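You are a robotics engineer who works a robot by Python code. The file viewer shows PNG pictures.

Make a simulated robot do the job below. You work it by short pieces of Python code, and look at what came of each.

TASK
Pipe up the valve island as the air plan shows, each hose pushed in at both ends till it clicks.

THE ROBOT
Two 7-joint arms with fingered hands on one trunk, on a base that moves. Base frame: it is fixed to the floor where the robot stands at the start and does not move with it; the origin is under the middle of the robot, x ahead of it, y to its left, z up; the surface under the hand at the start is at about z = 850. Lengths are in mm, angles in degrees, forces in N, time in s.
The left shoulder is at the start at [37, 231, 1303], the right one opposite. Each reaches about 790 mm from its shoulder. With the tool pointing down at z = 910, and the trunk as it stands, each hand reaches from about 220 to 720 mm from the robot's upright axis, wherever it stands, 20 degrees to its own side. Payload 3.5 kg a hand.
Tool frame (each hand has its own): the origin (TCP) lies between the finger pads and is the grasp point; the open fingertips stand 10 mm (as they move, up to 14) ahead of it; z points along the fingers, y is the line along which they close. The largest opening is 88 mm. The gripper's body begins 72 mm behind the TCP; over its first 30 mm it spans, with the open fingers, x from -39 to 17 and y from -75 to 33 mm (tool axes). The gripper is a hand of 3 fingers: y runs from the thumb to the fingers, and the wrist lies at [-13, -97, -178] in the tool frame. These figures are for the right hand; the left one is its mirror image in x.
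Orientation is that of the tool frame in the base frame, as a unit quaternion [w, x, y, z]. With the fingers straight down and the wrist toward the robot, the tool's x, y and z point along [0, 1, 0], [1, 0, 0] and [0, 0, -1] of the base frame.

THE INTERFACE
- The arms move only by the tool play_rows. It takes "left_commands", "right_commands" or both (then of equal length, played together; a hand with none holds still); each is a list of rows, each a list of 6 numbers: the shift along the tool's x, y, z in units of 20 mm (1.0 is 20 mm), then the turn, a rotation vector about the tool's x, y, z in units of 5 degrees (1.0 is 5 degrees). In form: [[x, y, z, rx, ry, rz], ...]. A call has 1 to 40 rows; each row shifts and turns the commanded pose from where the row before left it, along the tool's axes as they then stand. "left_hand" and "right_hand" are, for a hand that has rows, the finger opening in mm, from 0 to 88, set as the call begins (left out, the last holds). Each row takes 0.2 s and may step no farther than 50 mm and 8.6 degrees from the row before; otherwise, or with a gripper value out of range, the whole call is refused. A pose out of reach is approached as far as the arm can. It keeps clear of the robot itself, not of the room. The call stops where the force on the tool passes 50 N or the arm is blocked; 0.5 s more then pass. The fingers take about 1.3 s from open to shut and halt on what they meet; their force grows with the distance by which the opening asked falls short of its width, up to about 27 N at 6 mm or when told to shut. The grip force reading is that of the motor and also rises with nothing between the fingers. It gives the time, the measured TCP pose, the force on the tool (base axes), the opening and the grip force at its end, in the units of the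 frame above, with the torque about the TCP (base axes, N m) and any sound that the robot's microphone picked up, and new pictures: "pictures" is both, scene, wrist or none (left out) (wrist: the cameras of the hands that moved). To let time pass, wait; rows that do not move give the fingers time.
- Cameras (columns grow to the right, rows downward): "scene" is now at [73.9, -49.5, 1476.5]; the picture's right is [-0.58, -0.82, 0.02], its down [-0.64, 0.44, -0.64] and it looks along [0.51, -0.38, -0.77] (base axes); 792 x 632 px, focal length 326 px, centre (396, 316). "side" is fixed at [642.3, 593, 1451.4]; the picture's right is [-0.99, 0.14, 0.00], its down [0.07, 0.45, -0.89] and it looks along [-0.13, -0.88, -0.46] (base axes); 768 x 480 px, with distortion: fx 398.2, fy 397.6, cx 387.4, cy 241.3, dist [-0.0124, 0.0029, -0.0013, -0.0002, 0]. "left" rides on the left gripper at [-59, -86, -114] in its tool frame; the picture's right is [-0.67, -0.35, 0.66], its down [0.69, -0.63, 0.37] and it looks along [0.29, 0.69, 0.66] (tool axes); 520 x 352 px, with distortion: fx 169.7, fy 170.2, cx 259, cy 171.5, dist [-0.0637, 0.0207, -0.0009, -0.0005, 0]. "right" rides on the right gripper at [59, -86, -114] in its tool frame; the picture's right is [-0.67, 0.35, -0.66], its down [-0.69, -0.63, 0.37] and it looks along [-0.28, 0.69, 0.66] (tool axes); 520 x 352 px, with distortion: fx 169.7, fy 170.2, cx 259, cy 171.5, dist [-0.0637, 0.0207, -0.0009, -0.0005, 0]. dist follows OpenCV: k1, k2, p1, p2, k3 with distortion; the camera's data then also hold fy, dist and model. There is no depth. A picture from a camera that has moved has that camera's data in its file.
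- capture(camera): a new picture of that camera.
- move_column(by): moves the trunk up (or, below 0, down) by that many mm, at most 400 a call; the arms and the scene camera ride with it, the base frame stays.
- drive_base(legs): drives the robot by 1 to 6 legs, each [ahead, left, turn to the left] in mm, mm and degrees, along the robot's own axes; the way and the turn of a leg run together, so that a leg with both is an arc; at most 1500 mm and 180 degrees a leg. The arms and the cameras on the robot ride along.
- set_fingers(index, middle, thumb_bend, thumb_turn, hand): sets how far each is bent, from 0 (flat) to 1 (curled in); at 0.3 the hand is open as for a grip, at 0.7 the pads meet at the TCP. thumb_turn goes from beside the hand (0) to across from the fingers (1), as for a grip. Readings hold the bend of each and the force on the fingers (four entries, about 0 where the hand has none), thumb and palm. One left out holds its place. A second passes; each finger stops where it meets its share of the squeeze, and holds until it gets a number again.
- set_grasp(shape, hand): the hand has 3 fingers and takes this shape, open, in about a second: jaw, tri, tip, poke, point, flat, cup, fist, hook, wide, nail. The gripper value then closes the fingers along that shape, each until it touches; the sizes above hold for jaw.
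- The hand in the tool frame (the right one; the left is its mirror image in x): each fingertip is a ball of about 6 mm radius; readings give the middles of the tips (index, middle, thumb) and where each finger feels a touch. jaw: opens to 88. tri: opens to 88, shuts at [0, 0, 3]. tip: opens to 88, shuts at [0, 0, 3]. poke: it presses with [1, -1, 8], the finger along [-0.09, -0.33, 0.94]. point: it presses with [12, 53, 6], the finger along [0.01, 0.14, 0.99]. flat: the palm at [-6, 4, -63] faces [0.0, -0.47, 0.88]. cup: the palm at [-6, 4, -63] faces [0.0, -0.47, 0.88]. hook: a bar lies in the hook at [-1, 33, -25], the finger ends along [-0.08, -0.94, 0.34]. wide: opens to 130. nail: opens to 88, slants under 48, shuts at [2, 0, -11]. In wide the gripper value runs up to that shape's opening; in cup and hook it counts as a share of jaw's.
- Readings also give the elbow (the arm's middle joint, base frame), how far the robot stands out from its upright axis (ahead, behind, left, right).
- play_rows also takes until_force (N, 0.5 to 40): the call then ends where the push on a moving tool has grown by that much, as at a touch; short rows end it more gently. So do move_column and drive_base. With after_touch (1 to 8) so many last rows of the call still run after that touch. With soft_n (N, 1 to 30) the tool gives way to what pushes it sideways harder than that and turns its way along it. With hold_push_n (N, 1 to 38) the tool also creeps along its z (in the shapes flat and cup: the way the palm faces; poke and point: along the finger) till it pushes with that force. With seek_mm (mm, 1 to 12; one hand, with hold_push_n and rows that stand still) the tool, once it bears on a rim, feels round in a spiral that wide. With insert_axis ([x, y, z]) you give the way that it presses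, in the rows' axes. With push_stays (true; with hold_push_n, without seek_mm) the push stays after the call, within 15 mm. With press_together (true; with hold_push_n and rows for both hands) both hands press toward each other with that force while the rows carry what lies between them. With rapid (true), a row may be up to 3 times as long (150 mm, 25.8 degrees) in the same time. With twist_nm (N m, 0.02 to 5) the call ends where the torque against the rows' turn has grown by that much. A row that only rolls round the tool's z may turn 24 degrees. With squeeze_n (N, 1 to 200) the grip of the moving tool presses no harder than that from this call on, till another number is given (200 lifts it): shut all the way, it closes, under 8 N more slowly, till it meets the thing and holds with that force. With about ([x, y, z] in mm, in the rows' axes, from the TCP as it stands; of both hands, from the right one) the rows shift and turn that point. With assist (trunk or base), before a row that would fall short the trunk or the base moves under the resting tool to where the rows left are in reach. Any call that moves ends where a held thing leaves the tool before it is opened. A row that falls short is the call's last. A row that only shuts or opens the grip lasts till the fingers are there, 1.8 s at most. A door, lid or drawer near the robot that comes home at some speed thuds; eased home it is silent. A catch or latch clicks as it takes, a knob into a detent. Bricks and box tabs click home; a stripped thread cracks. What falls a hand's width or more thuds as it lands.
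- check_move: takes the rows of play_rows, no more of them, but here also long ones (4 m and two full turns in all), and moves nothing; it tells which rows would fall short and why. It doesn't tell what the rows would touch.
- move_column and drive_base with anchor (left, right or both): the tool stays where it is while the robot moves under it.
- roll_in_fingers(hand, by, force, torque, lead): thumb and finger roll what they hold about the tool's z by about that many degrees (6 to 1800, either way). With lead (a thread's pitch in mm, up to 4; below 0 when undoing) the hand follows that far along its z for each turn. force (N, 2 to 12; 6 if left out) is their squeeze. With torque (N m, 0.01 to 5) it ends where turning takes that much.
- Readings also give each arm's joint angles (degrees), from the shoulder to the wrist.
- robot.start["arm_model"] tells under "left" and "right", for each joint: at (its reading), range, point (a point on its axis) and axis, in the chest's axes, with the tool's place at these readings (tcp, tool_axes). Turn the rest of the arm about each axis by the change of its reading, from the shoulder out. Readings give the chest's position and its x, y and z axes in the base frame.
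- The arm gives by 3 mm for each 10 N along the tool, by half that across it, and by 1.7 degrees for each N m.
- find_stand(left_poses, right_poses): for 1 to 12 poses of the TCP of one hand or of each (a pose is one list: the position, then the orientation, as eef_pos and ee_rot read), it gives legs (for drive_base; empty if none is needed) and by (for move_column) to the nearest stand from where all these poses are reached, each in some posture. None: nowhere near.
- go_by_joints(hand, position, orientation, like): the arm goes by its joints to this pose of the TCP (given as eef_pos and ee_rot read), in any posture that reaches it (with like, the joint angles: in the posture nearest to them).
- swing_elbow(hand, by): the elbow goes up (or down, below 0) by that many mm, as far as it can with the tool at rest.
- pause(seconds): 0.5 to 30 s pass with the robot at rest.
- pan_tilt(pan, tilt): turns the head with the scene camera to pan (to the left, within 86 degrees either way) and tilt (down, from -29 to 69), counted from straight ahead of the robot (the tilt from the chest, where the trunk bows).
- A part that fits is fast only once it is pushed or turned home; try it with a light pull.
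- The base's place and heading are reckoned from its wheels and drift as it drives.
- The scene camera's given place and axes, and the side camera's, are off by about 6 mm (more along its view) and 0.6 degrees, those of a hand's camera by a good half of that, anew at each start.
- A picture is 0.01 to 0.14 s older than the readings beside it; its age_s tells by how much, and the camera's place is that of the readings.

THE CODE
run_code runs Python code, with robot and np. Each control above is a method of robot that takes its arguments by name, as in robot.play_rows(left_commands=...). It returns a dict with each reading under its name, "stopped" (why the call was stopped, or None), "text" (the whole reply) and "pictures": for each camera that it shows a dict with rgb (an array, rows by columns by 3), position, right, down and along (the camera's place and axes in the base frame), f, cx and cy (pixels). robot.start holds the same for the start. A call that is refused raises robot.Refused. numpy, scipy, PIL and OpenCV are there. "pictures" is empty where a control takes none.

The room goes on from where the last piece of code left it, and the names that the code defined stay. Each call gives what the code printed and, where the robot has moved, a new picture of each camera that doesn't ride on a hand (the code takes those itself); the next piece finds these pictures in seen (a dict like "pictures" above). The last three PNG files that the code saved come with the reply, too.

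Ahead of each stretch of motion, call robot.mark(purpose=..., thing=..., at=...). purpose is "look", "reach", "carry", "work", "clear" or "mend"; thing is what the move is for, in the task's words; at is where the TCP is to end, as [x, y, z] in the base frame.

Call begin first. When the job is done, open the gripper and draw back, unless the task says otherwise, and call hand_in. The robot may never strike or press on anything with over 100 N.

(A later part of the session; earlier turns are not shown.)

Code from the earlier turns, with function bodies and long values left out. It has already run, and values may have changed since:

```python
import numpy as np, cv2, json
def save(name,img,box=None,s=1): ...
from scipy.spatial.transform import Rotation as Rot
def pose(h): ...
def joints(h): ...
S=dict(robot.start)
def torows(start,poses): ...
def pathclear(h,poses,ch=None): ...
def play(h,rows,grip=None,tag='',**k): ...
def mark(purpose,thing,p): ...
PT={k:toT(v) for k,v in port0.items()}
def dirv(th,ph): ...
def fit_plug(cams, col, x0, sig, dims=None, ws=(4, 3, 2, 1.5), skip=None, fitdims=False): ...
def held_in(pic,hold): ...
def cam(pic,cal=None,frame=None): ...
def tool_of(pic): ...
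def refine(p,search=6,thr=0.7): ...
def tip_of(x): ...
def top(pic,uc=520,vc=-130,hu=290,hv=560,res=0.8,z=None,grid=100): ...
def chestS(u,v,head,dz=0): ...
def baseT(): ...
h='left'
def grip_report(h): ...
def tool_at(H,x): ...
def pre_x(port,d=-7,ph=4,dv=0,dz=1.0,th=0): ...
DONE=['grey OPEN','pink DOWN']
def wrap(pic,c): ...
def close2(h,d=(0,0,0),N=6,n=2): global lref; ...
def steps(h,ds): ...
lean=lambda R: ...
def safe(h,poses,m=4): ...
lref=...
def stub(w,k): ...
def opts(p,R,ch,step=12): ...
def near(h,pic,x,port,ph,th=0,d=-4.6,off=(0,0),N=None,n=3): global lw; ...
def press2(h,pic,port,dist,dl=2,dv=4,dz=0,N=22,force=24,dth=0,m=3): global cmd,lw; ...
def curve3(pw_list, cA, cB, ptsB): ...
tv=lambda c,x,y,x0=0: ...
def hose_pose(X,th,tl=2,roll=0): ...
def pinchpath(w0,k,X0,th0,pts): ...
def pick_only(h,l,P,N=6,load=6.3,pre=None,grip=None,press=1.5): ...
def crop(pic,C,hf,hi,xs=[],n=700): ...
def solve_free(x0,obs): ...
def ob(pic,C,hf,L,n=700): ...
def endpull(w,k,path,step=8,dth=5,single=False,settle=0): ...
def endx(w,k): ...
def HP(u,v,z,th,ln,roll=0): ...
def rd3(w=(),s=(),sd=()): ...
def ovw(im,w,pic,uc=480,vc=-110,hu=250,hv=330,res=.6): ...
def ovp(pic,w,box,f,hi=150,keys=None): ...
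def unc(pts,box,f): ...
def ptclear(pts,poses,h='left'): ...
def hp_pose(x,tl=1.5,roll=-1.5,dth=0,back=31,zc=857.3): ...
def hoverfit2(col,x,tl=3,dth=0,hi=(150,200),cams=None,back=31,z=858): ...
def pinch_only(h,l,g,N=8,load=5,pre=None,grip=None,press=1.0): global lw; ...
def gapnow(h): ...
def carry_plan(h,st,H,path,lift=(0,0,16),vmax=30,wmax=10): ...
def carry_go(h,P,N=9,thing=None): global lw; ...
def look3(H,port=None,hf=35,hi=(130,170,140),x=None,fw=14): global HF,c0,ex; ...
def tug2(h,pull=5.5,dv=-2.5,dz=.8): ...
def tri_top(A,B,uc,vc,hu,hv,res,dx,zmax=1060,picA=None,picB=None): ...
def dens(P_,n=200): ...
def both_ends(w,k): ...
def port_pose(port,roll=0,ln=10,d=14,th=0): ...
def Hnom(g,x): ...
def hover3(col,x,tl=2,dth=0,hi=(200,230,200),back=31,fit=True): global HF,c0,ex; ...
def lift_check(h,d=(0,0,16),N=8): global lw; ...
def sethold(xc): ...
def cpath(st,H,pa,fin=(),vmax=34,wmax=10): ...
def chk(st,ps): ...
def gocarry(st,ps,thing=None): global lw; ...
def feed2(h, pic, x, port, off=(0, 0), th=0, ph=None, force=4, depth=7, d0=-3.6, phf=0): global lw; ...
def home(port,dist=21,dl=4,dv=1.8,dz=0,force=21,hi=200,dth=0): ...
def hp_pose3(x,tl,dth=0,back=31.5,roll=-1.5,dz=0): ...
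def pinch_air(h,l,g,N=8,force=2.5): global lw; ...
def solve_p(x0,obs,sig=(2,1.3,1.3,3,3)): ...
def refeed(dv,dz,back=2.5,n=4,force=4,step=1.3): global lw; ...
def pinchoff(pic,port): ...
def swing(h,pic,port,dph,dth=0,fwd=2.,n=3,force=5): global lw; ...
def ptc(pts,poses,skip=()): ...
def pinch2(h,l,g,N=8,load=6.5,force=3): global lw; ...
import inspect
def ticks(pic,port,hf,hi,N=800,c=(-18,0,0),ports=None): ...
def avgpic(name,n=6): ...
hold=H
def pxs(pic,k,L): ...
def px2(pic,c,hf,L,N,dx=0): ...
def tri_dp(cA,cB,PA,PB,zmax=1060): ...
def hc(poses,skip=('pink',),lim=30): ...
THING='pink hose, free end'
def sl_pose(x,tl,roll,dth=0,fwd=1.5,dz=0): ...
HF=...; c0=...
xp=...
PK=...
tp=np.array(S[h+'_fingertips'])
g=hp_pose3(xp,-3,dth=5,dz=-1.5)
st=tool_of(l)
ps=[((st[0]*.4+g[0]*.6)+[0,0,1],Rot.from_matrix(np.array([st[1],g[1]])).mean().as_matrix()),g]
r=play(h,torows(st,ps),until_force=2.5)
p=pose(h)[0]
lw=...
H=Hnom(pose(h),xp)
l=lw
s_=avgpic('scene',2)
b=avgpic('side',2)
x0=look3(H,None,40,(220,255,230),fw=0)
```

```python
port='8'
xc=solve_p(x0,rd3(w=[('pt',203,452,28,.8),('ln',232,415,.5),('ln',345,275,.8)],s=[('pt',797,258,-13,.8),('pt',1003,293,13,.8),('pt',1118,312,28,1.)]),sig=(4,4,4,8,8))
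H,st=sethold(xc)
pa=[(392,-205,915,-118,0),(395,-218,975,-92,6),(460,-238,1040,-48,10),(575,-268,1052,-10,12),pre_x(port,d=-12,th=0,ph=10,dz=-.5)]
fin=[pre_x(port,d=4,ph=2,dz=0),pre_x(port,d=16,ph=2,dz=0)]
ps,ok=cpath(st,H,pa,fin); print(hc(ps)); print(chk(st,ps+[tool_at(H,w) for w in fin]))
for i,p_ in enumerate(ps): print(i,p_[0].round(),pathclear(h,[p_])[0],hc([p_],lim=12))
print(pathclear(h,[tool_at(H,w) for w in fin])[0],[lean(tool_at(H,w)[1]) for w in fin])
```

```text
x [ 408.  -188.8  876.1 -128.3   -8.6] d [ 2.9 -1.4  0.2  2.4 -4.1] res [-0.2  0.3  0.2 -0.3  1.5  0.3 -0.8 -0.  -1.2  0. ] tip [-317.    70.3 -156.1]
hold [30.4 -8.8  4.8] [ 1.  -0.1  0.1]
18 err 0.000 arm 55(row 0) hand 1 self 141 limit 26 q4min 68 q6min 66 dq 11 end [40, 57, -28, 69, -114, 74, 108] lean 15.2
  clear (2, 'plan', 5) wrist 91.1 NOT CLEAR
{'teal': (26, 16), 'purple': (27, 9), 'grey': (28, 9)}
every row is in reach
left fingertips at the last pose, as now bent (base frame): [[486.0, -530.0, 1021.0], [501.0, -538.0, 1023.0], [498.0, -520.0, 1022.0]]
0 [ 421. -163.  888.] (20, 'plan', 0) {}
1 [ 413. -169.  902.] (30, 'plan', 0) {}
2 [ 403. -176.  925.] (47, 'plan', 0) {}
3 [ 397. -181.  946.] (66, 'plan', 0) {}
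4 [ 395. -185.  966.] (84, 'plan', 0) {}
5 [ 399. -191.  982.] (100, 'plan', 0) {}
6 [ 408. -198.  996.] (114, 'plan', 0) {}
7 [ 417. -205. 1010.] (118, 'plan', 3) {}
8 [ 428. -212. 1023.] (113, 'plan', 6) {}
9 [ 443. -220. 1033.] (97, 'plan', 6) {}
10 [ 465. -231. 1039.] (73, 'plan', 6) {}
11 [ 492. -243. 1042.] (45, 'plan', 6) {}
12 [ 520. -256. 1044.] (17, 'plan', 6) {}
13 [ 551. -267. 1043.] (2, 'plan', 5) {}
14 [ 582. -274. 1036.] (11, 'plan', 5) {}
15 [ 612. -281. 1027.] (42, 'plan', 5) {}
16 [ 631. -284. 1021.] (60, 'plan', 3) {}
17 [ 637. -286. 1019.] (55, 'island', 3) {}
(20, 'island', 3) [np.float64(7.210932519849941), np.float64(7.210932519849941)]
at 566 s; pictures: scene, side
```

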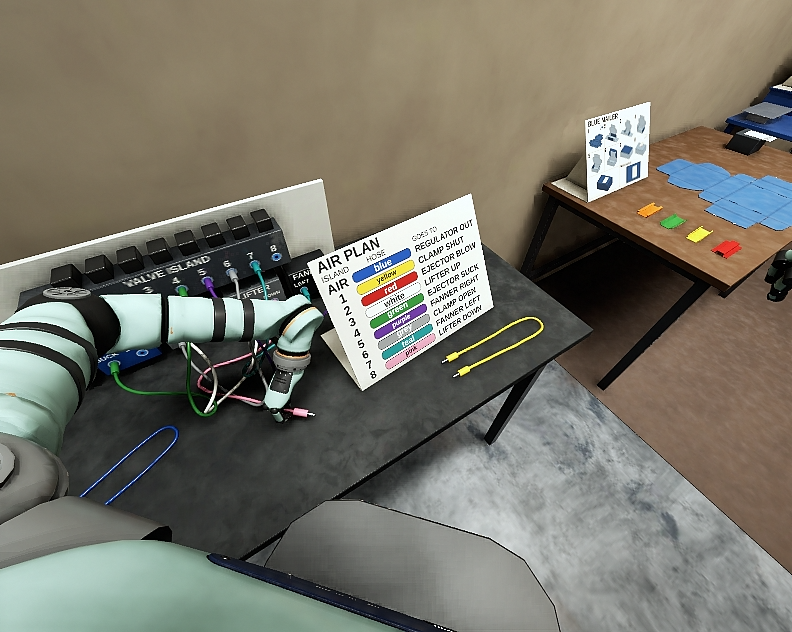

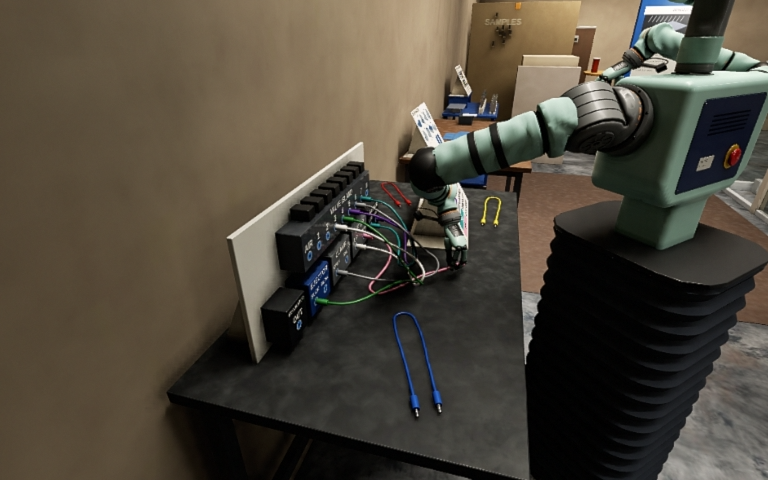

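```python
pa=[(392,-205,915,-118,0),(398,-215,975,-92,6),(465,-228,1040,-48,10),(580,-246,1056,-14,12),(640,-272,1036,-4,11),pre_x(port,d=-12,th=0,ph=10,dz=-.5)]
ps,ok=cpath(st,H,pa,fin); print(hc(ps),ok); print(chk(st,ps+[tool_at(H,w) for w in fin]))
for i,p_ in enumerate(ps[10:]): print(i+10,p_[0].round(),pathclear(h,[p_])[0],hc([p_],lim=15))
```

```text
18 err 0.000 arm 55(row 0) hand 19 self 143 limit 26 q4min 68 q6min 65 dq 11 end [40, 57, -29, 69, -112, 73, 108] lean 15.2
  clear (19, 'plan', 5) wrist 91.1 
{'teal': (25, 16), 'purple': (27, 9), 'grey': (28, 9)} True
every row is in reach
left fingertips at the last pose, as now bent (base frame): [[487.0, -530.0, 1021.0], [501.0, -538.0, 1023.0], [499.0, -520.0, 1022.0]]
10 [ 470. -217. 1040.] (82, 'plan', 6) {}
11 [ 499. -227. 1044.] (57, 'plan', 6) {}
12 [ 529. -237. 1047.] (34, 'plan', 6) {}
13 [ 559. -249. 1046.] (19, 'plan', 5) {}
14 [ 587. -263. 1038.] (19, 'plan', 5) {}
15 [ 615. -276. 1028.] (43, 'plan', 5) {}
16 [ 631. -283. 1021.] (61, 'island', 3) {}
17 [ 637. -286. 1019.] (55, 'island', 3) {}
at 566 s; pictures: scene, side
```

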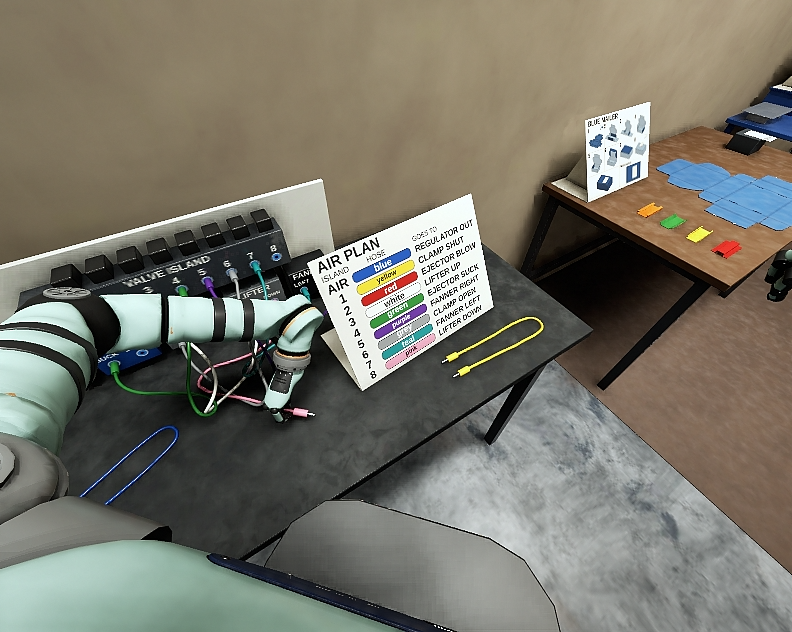

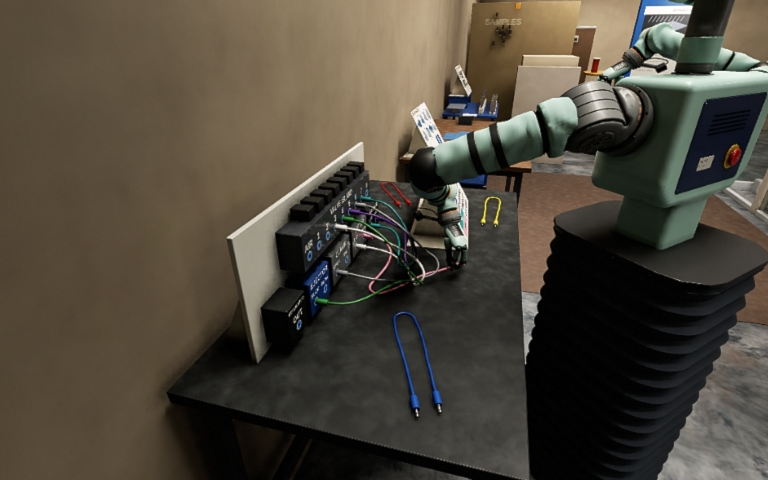

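```python
gocarry(st,ps,'pink hose to port 8')
l=lw; refine(l); s_=avgpic('scene',2); b=avgpic('side',2); x0=look3(H,port,hf=32,hi=(140,170,140))
```

```text
left T [ 637.9 -284.4 1018.6] q [  33.   60.  -28.   84. -120.   65.  120.] elbow [ 467.   54. 1198.] F [-0.4  0.9 -0.3] w 0.3 gf 8.2 t 569.7
   {"left joints allow a turn about the tool's z of": [270.0, -40.0]}
  F [0.0, 0.1, 0.0] tips [[-5.6, 2.9, 4.0], [9.6, 1.8, 4.0], [0.4, -11.5, 4.2]] touch-tip [None, None, None]
  gap 13.9 None
nominal [ 669.1 -280.5 1021.3   -0.3    9.6] tip [-11.2   0.3  -2. ]
at 570 s; pictures: scene, side, a.png
```

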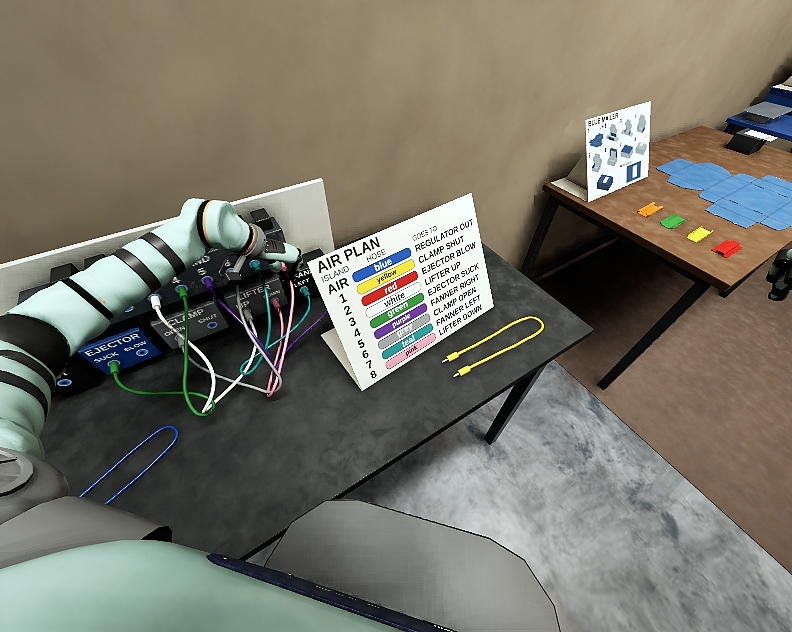

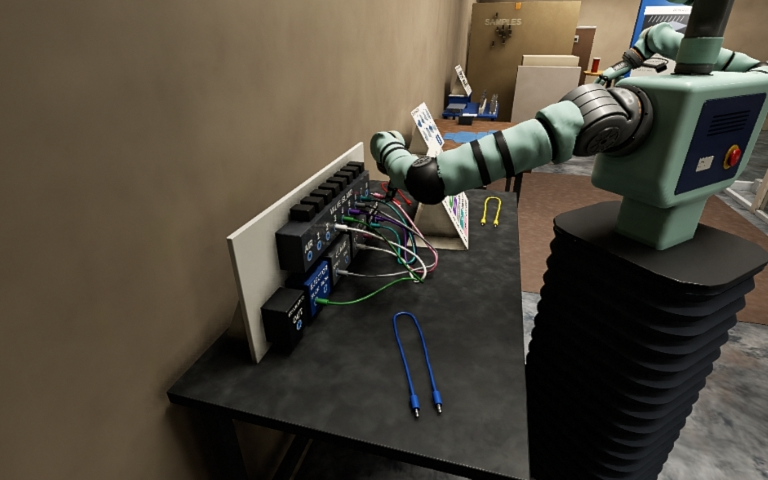

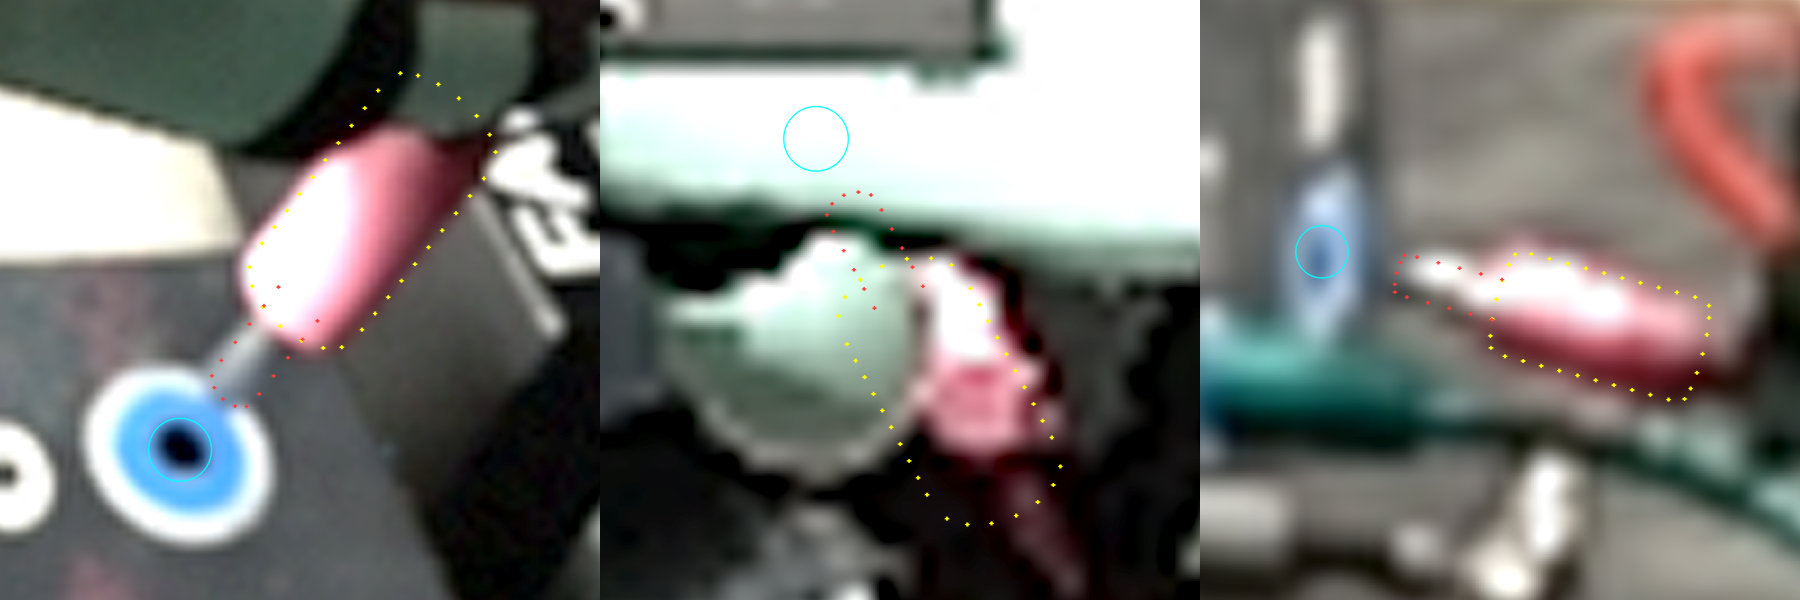

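```python
x=solve_p(x0,rd3(w=[('ln',230,383,.4),('ln',282,312,.4),('ln',405,175,.6),('pt',226,386,28,1.5)],s=[('ln',938,290,1.),('ln',997,410,1.),('ln',1022,490,1.2)],sd=[('ln',1425,271,.8),('pt',1500,288,13,1.),('pt',1712,343,-13,1.2)]),sig=(2,2,2,4,4))
look3(H,port,hf=32,hi=(140,170,140),x=x)
```

```text
x [ 669.6 -282.3 1020.6    1.3   11.3] d [ 0.5 -1.8 -0.8  1.6  1.7] res [-0.9 -0.2 -2.6  0.2 -0.5  2.8  1.8 -0.2  1.   0.9  1.7 -2.2  1.1] tip [-10.8  -0.7  -2. ]
nominal [ 669.1 -280.5 1021.3   -0.3    9.6] tip [-11.2   0.3  -2. ]
at 570 s; pictures: a.png
```

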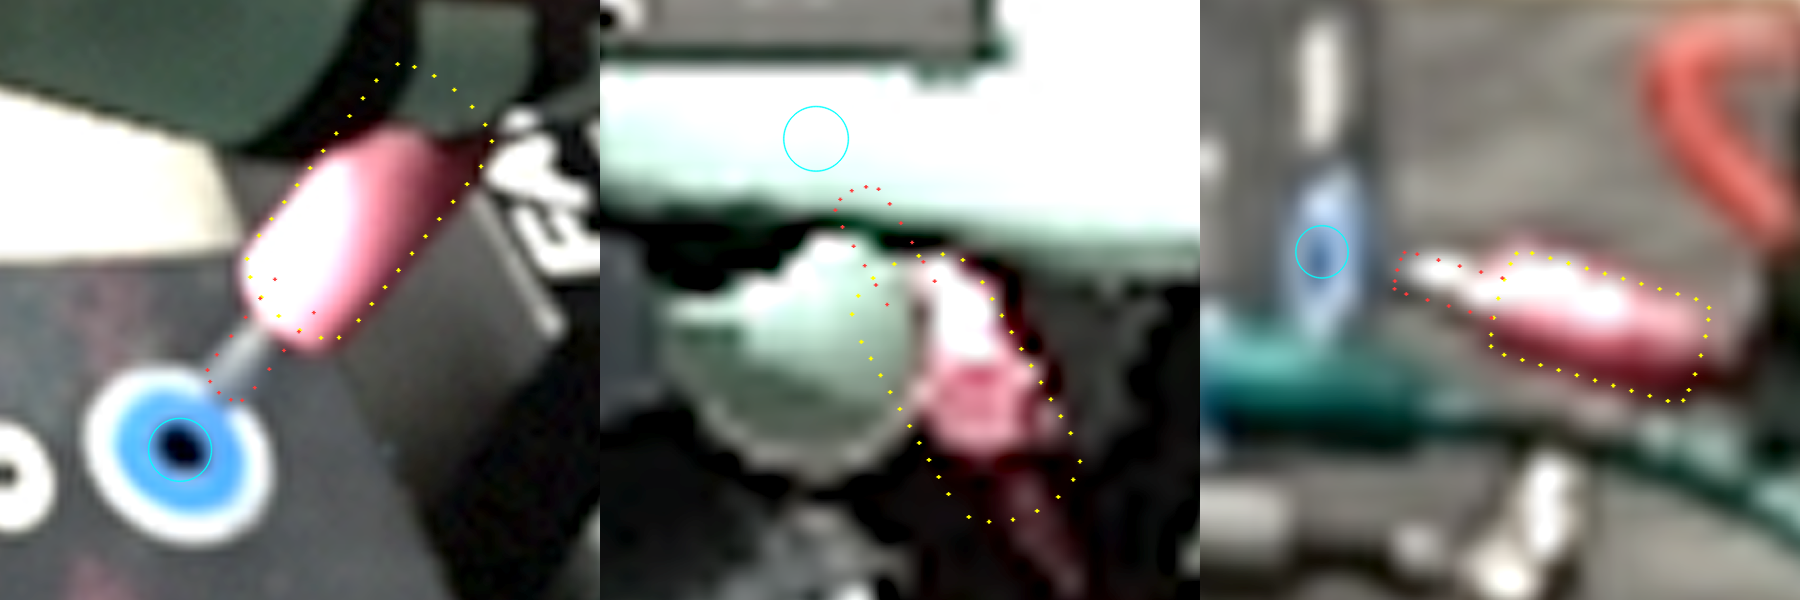

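```python
xm=x0+(x-x0)*.5; xm[2]+=.6
mark('work','pink hose into port 8',PT[port]+[-47,-4,2])
H=near(h,l,xm,port,ph=3,th=0,d=-3.8,off=(0,0))
def tview(pp=None,hw=20,hi=(140,170,140)):
    global l,s_,b,x0
    l=lw; refine(l); s_=avgpic('scene',2); b=avgpic('side',2); x0=held_in(l,H); print('model tip',(tip_of(x0)-PT[port]).round(1),x0[3:].round(1))
    save('b.png',np.hstack([ticks(l,port,hw,hi[0],N=600,c=(-10,0,0)),ticks(s_,port,40,hi[1],N=600,ports=pp),ticks(b,port,40,hi[2],N=600,ports=pp)]))
tview(['7','8'])
```

```text
clear (38, 'island', 3) wrist 79.6 
left T [ 643.7 -283.8 1027.1] q [  36.   60.  -28.   76. -112.   71.  113.] elbow [ 472.   42. 1206.] F [-0.2  0.1 -0.7] w 0.3 gf 8.2 t 570.7
   {"left joints allow a turn about the tool's z of": [70.0, -40.0]}
  F [0.0, 0.1, 0.0] tips [[-5.6, 2.9, 4.0], [9.6, 1.8, 4.0], [0.4, -11.5, 4.2]] touch-tip [None, None, None]
model tip [-4.   0.2  0.4] [0.5 3.3]
at 571 s; pictures: scene, side, b.png
```

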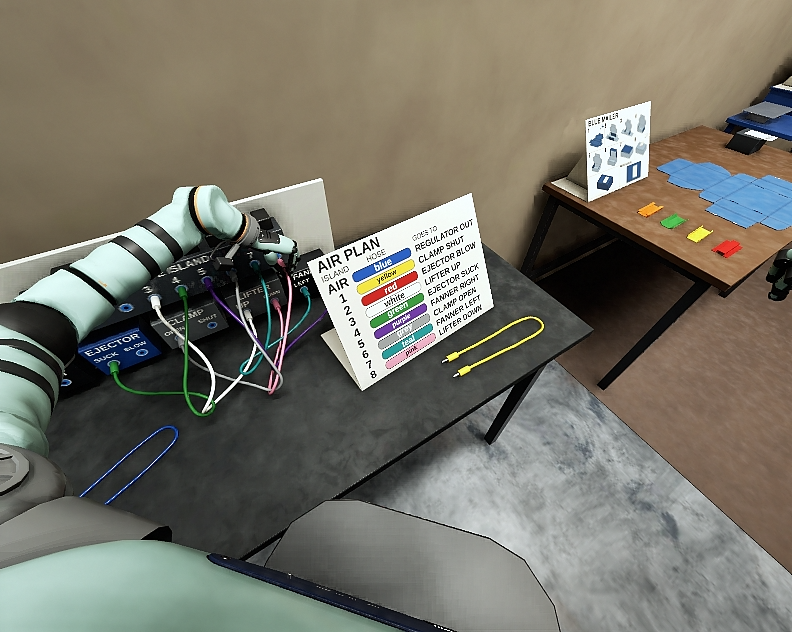

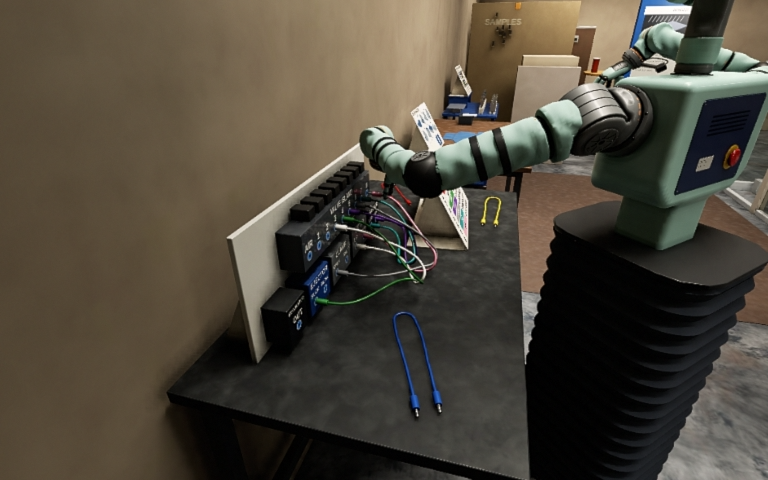

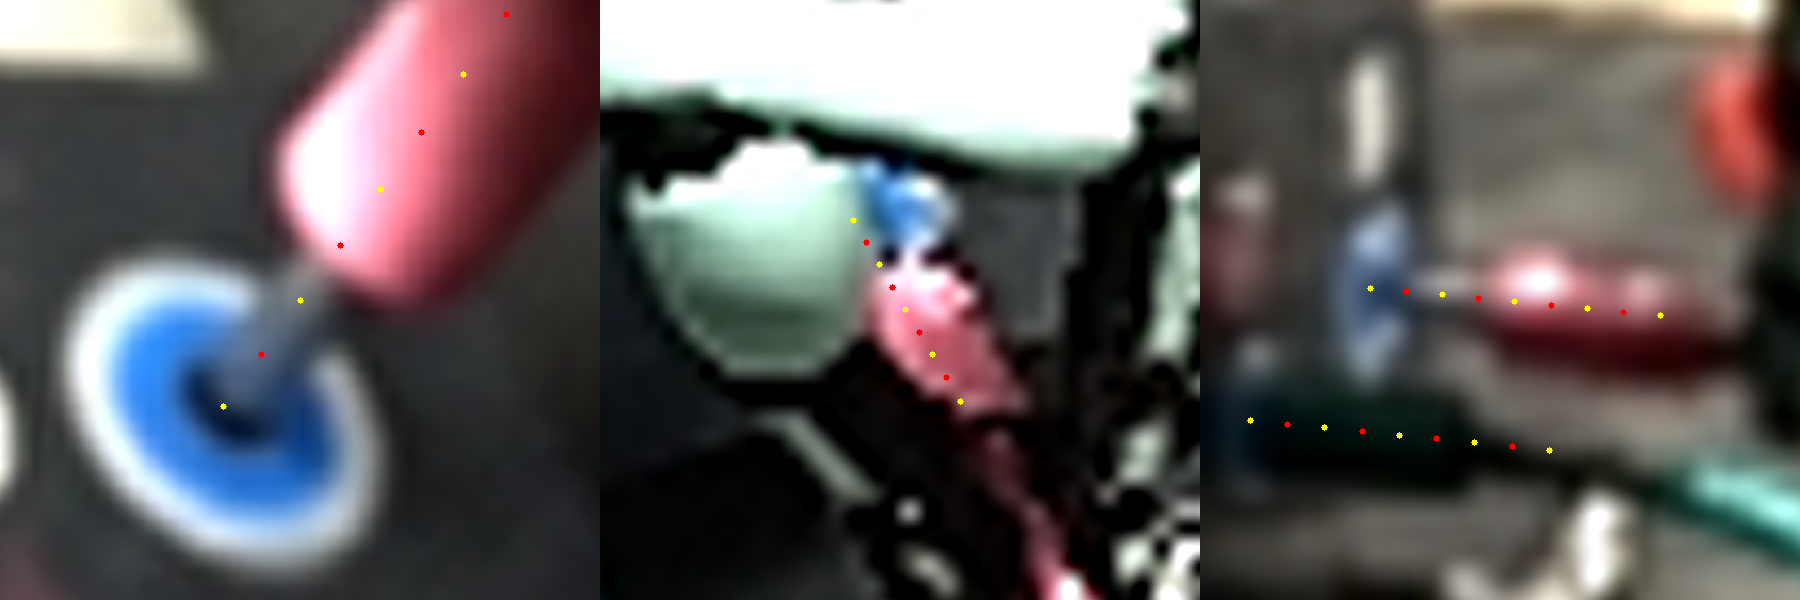

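```python
def feed3(dv=0,dz=0,force=3.5,pp=None,hi=(140,170,140),L=(1.1,1.1,1.2,1.6,2,2)):
    global lw,hold
    hold=H; r=play(h,steps(h,[(.4,dv,dz)]+[(a,0,0) for a in L]),until_force=force,pictures='wrist'); lw=wrap(r['pictures'][h],h); grip_report(h); tview(pp,hi=hi)
feed3(-.2,-.2,pp=['7','8'])
```

```text
left T [ 650.8 -283.8 1026.1] q [  37.   59.  -29.   74. -112.   71.  111.] elbow [ 475.   40. 1206.] F [-1.9  0.1 -0.6] w 0.3 gf 8.1 t 572.8
  STOPPED stopped in row 7 (left hand): the force on the tool changed by as much as was asked; the commanded pose now lies on the row's line, as far along as the tool got
   {"left joints allow a turn about the tool's z of": [60.0, -40.0], 'stopped in row 7 (left hand)': "the force on the tool changed by as much as was asked; the commanded pose now lies on the row's line, as far along as the tool got"}
  F [0.0, 0.0, 0.1] tips [[-6.1, 4.2, 4.1], [9.6, 1.8, 4.0], [0.4, -11.5, 4.2]] touch-tip [None, None, None]
model tip [ 2.9  0.5 -0.8] [0.5 3.3]
at 573 s; pictures: scene, side, b.png
```

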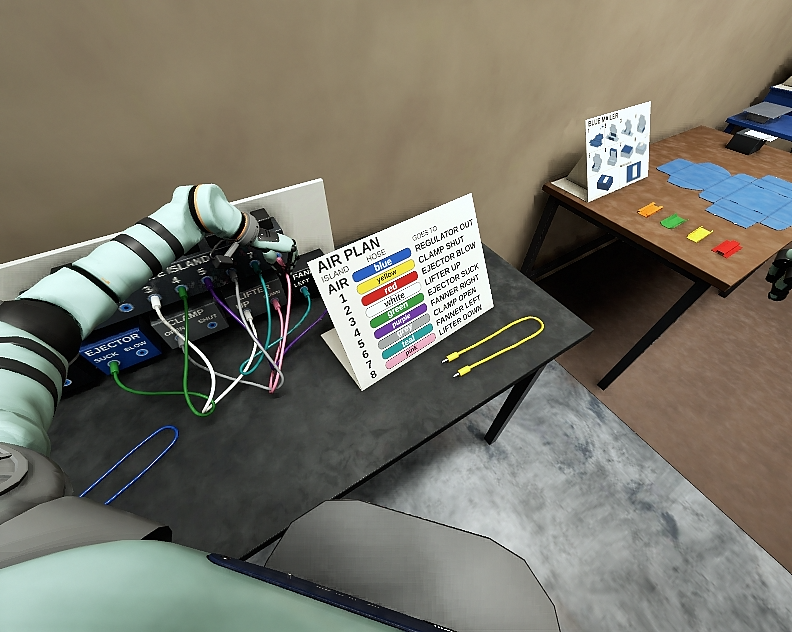

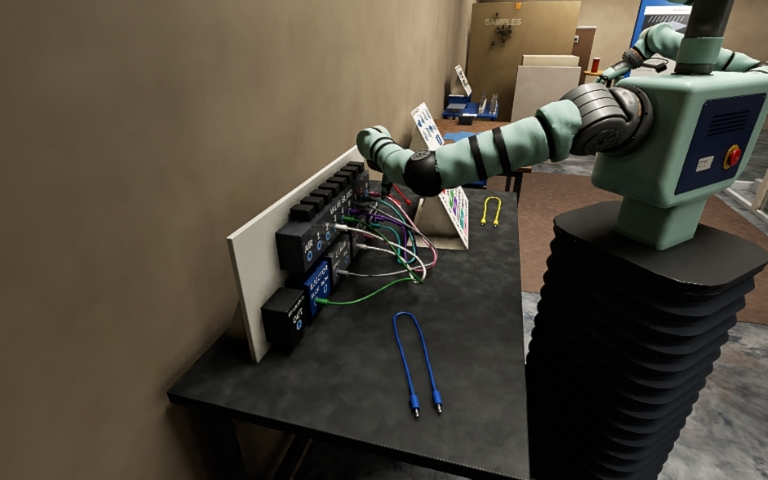

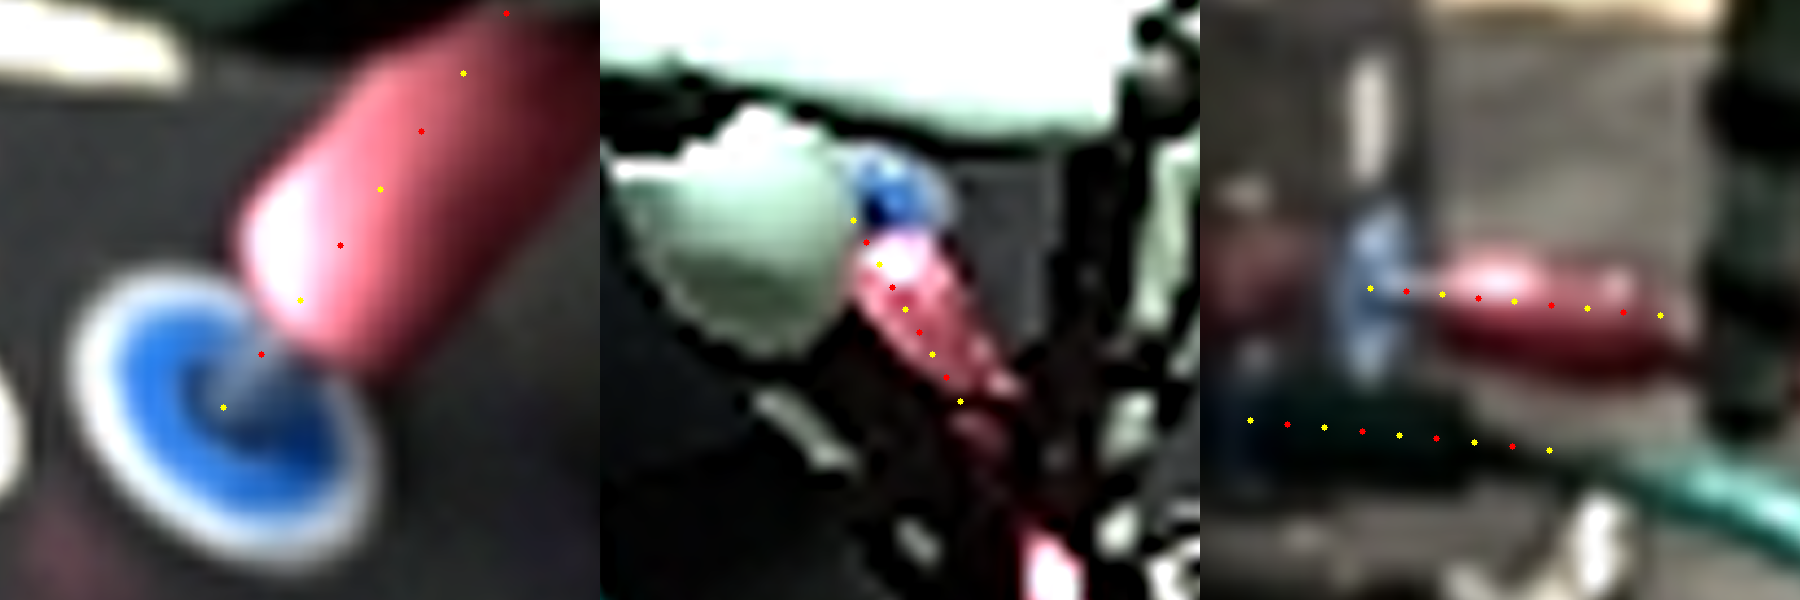

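```python
pinchoff(l,port)
hd=press2(h,l,port,22,dl=2,dv=1.0,dz=1.0,N=27,force=21,m=2)
if hd and 'snap' in str(hd): F=tug2(h)
tview(['7','8'],hw=28)
```

```text
pinch-port [-55.3   0.7  -6. ] axis in tool [ 1.  -0.1  0.1]
  lean + 2.0 wrist 71.0 (16, 'island', 3)
left T [ 665.1 -286.1 1029.7] q [  40.   58.  -30.   69. -111.   72.  107.] elbow [ 475.   28. 1210.] F [-18.6  -0.6  -0.8] w 0.3 gf 27.1 t 574.7
   {'left_touch': [None, [13.0, -1.0, 5.1], None], "left joints allow a turn about the tool's z of": [50.0, -40.0], 'heard': 'snap'}
  F [0.0, 3.5, 0.0] tips [[-6.1, 4.2, 4.1], [9.6, 1.8, 4.0], [-0.3, -10.4, 4.2]] touch-tip [None, [3.4, -2.8, 1.1], None]
heard snap F [-18.6  -0.6  -0.8] M [-32.  73. -10.] moved [14.2 -1.9  3.6]
left T [ 658.7 -284.7 1028.2] q [  38.   60.  -29.   74. -113.   70.  111.] elbow [ 473.   40. 1209.] F [7.3 1.  0.8] w 0.3 gf 27.1 t 575.7
   {'left_mean force': [5.96, -1.93, 1.78], 'right_mean force': [-0.46, -0.03, 0.08], "left joints allow a turn about the tool's z of": [60.0, -40.0]}
  pull [6.2 0.6 1.8] None
model tip [10.6 -0.8  3.9] [0.1 5.6]
at 576 s; pictures: scene, side, b.png
```

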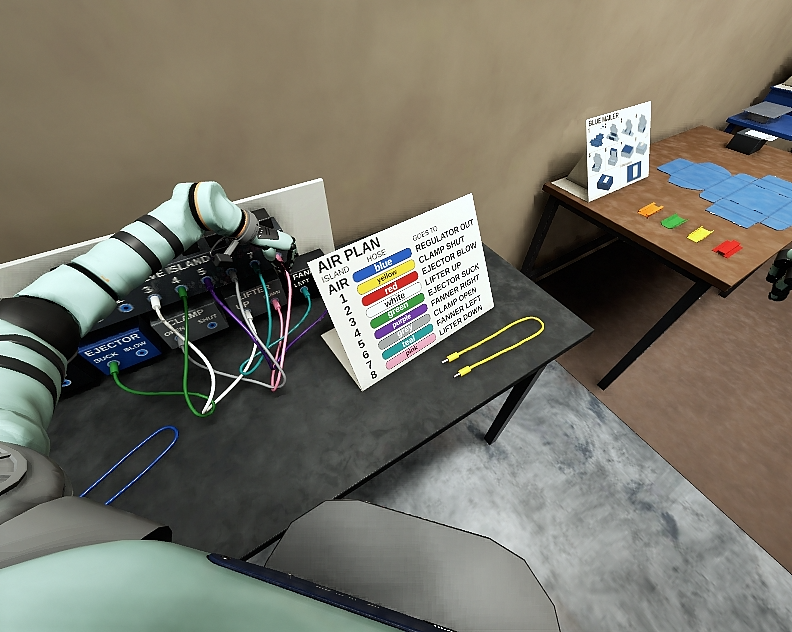

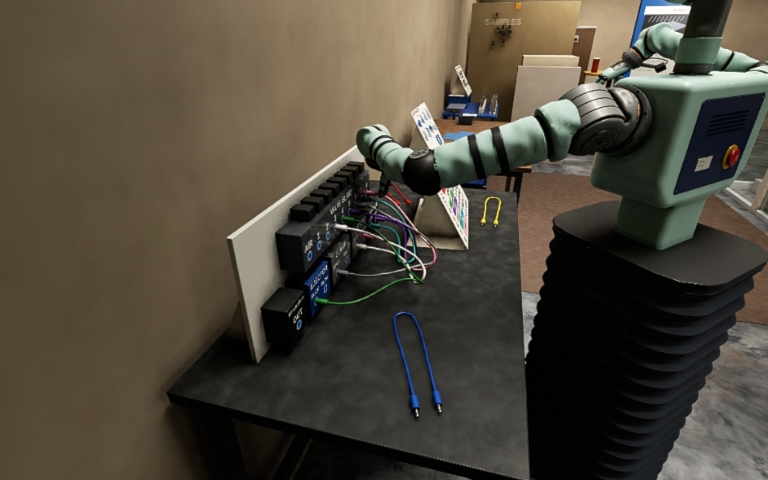

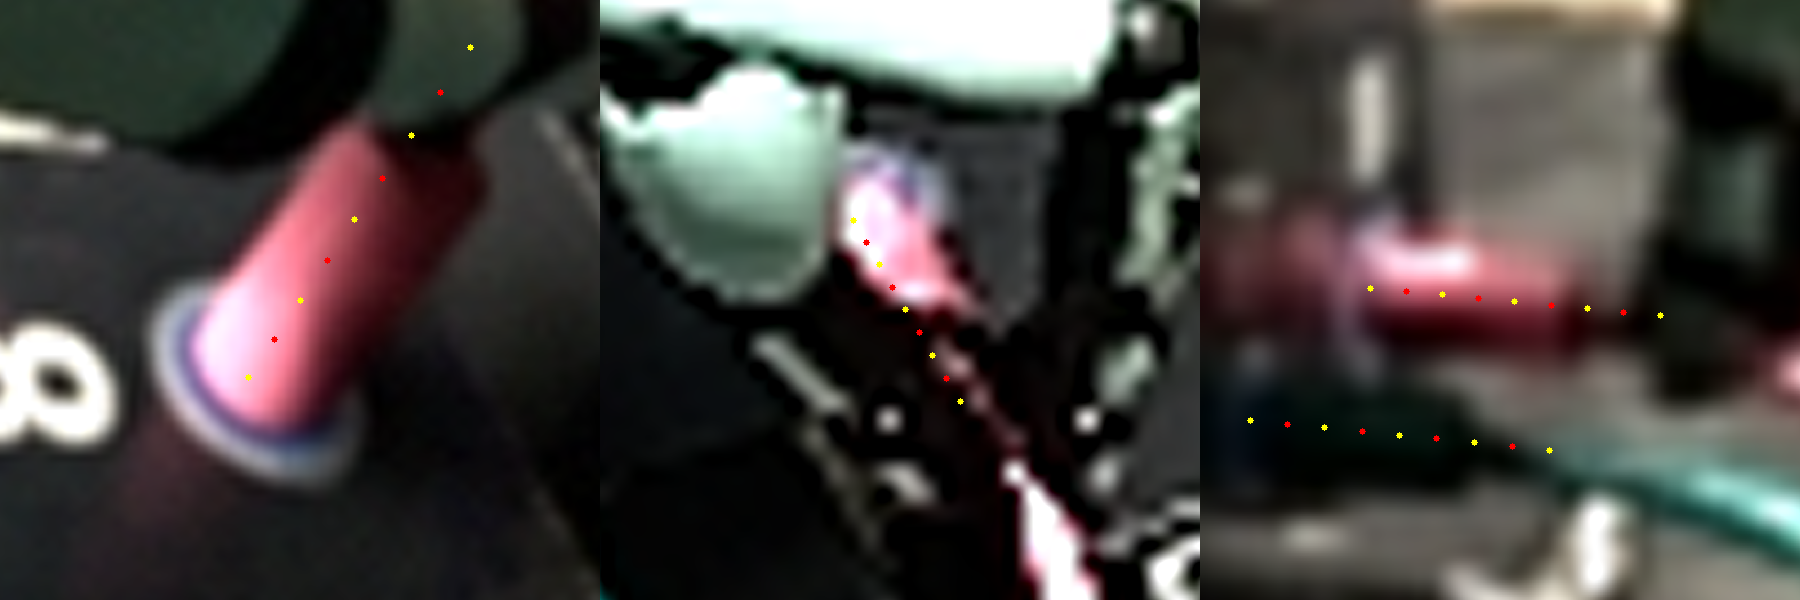

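```python
DONE.append('pink 8')
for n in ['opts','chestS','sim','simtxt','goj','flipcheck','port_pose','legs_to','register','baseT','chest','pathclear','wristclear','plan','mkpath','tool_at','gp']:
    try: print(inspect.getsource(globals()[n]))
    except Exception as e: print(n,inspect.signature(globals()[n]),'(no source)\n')
print(baseT(),joints(h))
```

```text
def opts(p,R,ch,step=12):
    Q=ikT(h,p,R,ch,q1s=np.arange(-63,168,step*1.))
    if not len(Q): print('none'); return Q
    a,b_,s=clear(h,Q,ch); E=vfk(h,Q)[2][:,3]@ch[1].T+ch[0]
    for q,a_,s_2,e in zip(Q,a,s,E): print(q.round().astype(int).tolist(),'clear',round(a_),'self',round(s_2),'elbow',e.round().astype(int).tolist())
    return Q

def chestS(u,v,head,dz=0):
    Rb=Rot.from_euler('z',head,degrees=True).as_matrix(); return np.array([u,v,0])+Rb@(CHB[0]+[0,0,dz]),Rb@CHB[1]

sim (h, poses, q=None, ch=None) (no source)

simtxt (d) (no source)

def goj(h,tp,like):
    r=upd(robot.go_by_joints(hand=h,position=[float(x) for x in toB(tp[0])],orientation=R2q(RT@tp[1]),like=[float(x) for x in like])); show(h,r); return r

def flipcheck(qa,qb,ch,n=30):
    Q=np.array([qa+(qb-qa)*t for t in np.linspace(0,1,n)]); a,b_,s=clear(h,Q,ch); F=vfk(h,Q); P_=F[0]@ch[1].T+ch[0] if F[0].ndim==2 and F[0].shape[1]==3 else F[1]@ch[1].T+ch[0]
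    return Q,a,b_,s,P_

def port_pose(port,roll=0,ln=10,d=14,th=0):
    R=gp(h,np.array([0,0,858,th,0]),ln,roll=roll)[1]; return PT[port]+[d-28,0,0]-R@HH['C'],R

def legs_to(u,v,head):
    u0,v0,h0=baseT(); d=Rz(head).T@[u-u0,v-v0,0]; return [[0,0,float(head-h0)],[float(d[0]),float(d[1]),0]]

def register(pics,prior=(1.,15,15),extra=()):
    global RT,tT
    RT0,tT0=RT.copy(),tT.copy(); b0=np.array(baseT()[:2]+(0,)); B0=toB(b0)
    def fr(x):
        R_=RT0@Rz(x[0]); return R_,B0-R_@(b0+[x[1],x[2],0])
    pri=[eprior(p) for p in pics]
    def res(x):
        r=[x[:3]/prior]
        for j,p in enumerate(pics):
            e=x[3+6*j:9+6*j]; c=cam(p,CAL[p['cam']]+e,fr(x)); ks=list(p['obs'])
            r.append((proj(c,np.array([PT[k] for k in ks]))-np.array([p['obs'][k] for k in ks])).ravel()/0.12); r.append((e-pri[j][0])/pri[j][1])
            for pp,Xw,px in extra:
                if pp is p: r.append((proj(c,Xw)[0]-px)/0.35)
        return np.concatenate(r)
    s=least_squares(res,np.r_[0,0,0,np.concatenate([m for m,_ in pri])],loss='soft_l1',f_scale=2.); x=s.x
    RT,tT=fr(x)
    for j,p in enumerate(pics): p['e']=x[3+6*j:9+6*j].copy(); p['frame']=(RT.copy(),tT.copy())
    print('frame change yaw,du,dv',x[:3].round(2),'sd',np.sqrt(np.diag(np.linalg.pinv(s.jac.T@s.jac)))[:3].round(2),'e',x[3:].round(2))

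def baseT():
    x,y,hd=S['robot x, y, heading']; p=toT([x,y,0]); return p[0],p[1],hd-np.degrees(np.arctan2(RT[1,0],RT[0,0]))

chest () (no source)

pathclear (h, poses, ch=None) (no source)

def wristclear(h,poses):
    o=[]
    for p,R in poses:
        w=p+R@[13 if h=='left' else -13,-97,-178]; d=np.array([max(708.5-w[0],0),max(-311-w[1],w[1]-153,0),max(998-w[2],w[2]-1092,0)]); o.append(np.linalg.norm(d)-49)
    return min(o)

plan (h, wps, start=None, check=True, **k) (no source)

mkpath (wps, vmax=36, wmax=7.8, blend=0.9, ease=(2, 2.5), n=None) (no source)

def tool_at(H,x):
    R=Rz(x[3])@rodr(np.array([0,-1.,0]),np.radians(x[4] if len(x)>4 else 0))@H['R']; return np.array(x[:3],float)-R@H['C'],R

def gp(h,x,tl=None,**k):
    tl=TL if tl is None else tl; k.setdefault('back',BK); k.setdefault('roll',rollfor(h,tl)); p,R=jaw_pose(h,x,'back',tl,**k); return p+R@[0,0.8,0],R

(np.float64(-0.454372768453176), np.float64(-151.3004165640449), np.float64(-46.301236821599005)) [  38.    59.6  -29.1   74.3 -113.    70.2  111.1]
at 576 s; pictures: none, as the robot has not moved
```

```python
s_=avgpic('scene',3); b=avgpic('side',3)
for x_ in ([362,-545,857,90,0],[318,-545,857,90,0]):
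    print(np.round(fit_plug([cam(s_)],'yellow',x_,(5,5,.05,8,.1))[:5],1))
save('a.png',top(s_,520,-260,300,620,0.8))
xy=np.array([362,-545,857,90,0.]); gY=hp_pose(xy,2,roll=.5,dth=8); gS=port_pose('SHUT',-30,12); g1=port_pose('1',0,5)
for stand in [(0,-151,-46.3,0),(0,-151,-68,0),(0,-300,-46.3,0)]:
    ch=chestS(*stand); print('== stand',stand)
    for nm,g_ in (('pick',gY),('SHUT',gS)): print(nm); opts(g_[0],g_[1],ch,step=20)
```

```text
[ 364.2 -544.1  857.    87.6    0. ]
[ 320.1 -543.8  857.    88.8   -0. ]
== stand (0, -151, -46.3, 0)
pick
[77, -15, -49, 18, 48, -105, 137] clear 151 self 109 elbow [253, -307, 1120]
SHUT
[17, 93, -59, 79, -136, -52, -130] clear 48 self 327 elbow [447, 162, 1205]
[37, 95, -86, 79, -124, -57, -136] clear 46 self 323 elbow [460, 143, 1224]
[57, 94, -113, 79, -113, -62, -140] clear 44 self 317 elbow [471, 123, 1238]
[77, 88, -143, 78, -97, -71, -142] clear 42 self 305 elbow [486, 88, 1253]
[-3, 84, -25, 78, -9, 48, 41] clear 52 self 326 elbow [423, 186, 1164]
[17, 93, -59, 79, 16, 52, 23] clear 48 self 327 elbow [447, 162, 1205]
[37, 95, -86, 79, 26, 57, 14] clear 46 self 323 elbow [460, 143, 1224]
[57, 94, -113, 79, 34, 62, 7] clear 44 self 317 elbow [471, 123, 1238]
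[77, 88, -143, 78, 44, 71, -2] clear 42 self 305 elbow [486, 88, 1253]
[-3, 47, 25, 78, 130, -75, -65] clear 61 self 257 elbow [361, 151, 1014]
[17, 24, 59, 79, 110, -118, -46] clear 43 self 170 elbow [359, 25, 957]
[37, 18, 86, 79, 106, -154, -34] clear 57 self 141 elbow [391, -70, 982]
[77, 37, 143, 78, 18, -150, -92] clear 42 self 232 elbow [489, -119, 1160]
[-3, 47, 25, 78, -92, 75, 73] clear 61 self 257 elbow [361, 151, 1014]
[17, 24, 59, 79, -149, 118, 54] clear 43 self 170 elbow [359, 25, 957]
[37, 18, 86, 79, 155, 154, 15] clear 57 self 141 elbow [391, -70, 982]
[77, 37, 143, 78, 74, 150, -35] clear 42 self 232 elbow [489, -119, 1160]
== stand (0, -151, -68, 0)
pick
[57, 24, -54, 73, 148, 145, -118] clear 56 self 173 elbow [386, -321, 1060]
[77, 31, -89, 73, -160, 118, -82] clear 89 self 201 elbow [404, -355, 1152]
[97, 25, -124, 73, -117, 88, -62] clear 168 self 185 elbow [360, -391, 1234]
SHUT
[-43, 102, -38, 81, -89, -83, -142] clear 40 self 325 elbow [503, 42, 1260]
[-23, 104, -62, 82, -84, -87, -142] clear 39 self 326 elbow [509, 27, 1261]
[-3, 105, -85, 82, -81, -90, -142] clear 38 self 326 elbow [513, 17, 1261]
[17, 105, -107, 82, -79, -93, -141] clear 38 self 326 elbow [517, 8, 1260]
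[37, 103, -130, 81, -75, -96, -141] clear 37 self 325 elbow [521, -4, 1259]
[-43, 102, -38, 81, 43, 83, -10] clear 40 self 325 elbow [503, 42, 1260]
[-23, 104, -62, 82, 45, 87, -13] clear 39 self 326 elbow [509, 27, 1261]
[-3, 105, -85, 82, 45, 90, -15] clear 38 self 326 elbow [513, 17, 1261]
[17, 105, -107, 82, 46, 93, -17] clear 38 self 326 elbow [517, 8, 1260]
[37, 103, -130, 81, 46, 96, -19] clear 37 self 325 elbow [521, -4, 1259]
[-43, 48, 38, 81, 158, -64, -86] clear 60 self 249 elbow [374, 153, 1091]
[-23, 32, 62, 82, 132, -93, -60] clear 63 self 205 elbow [351, 88, 995]
[-3, 25, 85, 82, 124, -125, -43] clear 41 self 184 elbow [367, -3, 954]
[157, 118, 119, 73, -89, -88, -140] clear 40 self 318 elbow [502, 24, 1257]
[-43, 48, 38, 81, -57, 64, 59] clear 60 self 249 elbow [374, 153, 1091]
[-23, 32, 62, 82, -103, 93, 64] clear 63 self 205 elbow [351, 88, 995]
[-3, 25, 85, 82, -144, 125, 49] clear 41 self 184 elbow [367, -3, 954]
[157, 118, 119, 73, 40, 88, -11] clear 40 self 318 elbow [502, 24, 1257]
== stand (0, -300, -46.3, 0)
pick
[57, 20, -66, 91, 141, 155, -123] clear 37 self 156 elbow [402, -328, 1048]
[97, 20, -115, 91, -136, 97, -58] clear 134 self 176 elbow [401, -410, 1228]
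[117, 3, -141, 90, -98, 61, -43] clear 179 self 138 elbow [305, -458, 1296]
SHUT
[-3, 92, -50, 59, -128, -82, -119] clear 52 self 329 elbow [423, 42, 1197]
[17, 95, -81, 60, -114, -87, -123] clear 50 self 328 elbow [440, 22, 1211]
[37, 94, -109, 60, -102, -93, -125] clear 47 self 325 elbow [454, 3, 1218]
[57, 89, -143, 59, -83, -103, -125] clear 44 self 317 elbow [473, -28, 1220]
[-3, 92, -50, 59, 5, 82, 14] clear 52 self 329 elbow [423, 42, 1197]
[17, 95, -81, 60, 15, 87, 6] clear 50 self 328 elbow [440, 22, 1211]
[37, 94, -109, 60, 23, 93, -1] clear 47 self 325 elbow [454, 3, 1218]
[57, 89, -143, 59, 33, 103, -9] clear 44 self 317 elbow [473, -28, 1220]
[-3, 46, 50, 59, 138, -111, -63] clear 63 self 260 elbow [358, 10, 1018]
[17, 37, 81, 60, 124, -149, -40] clear 58 self 228 elbow [393, -74, 995]
[-3, 46, 50, 59, -114, 111, 46] clear 63 self 260 elbow [358, 10, 1018]
at 576 s; pictures: a.png
```

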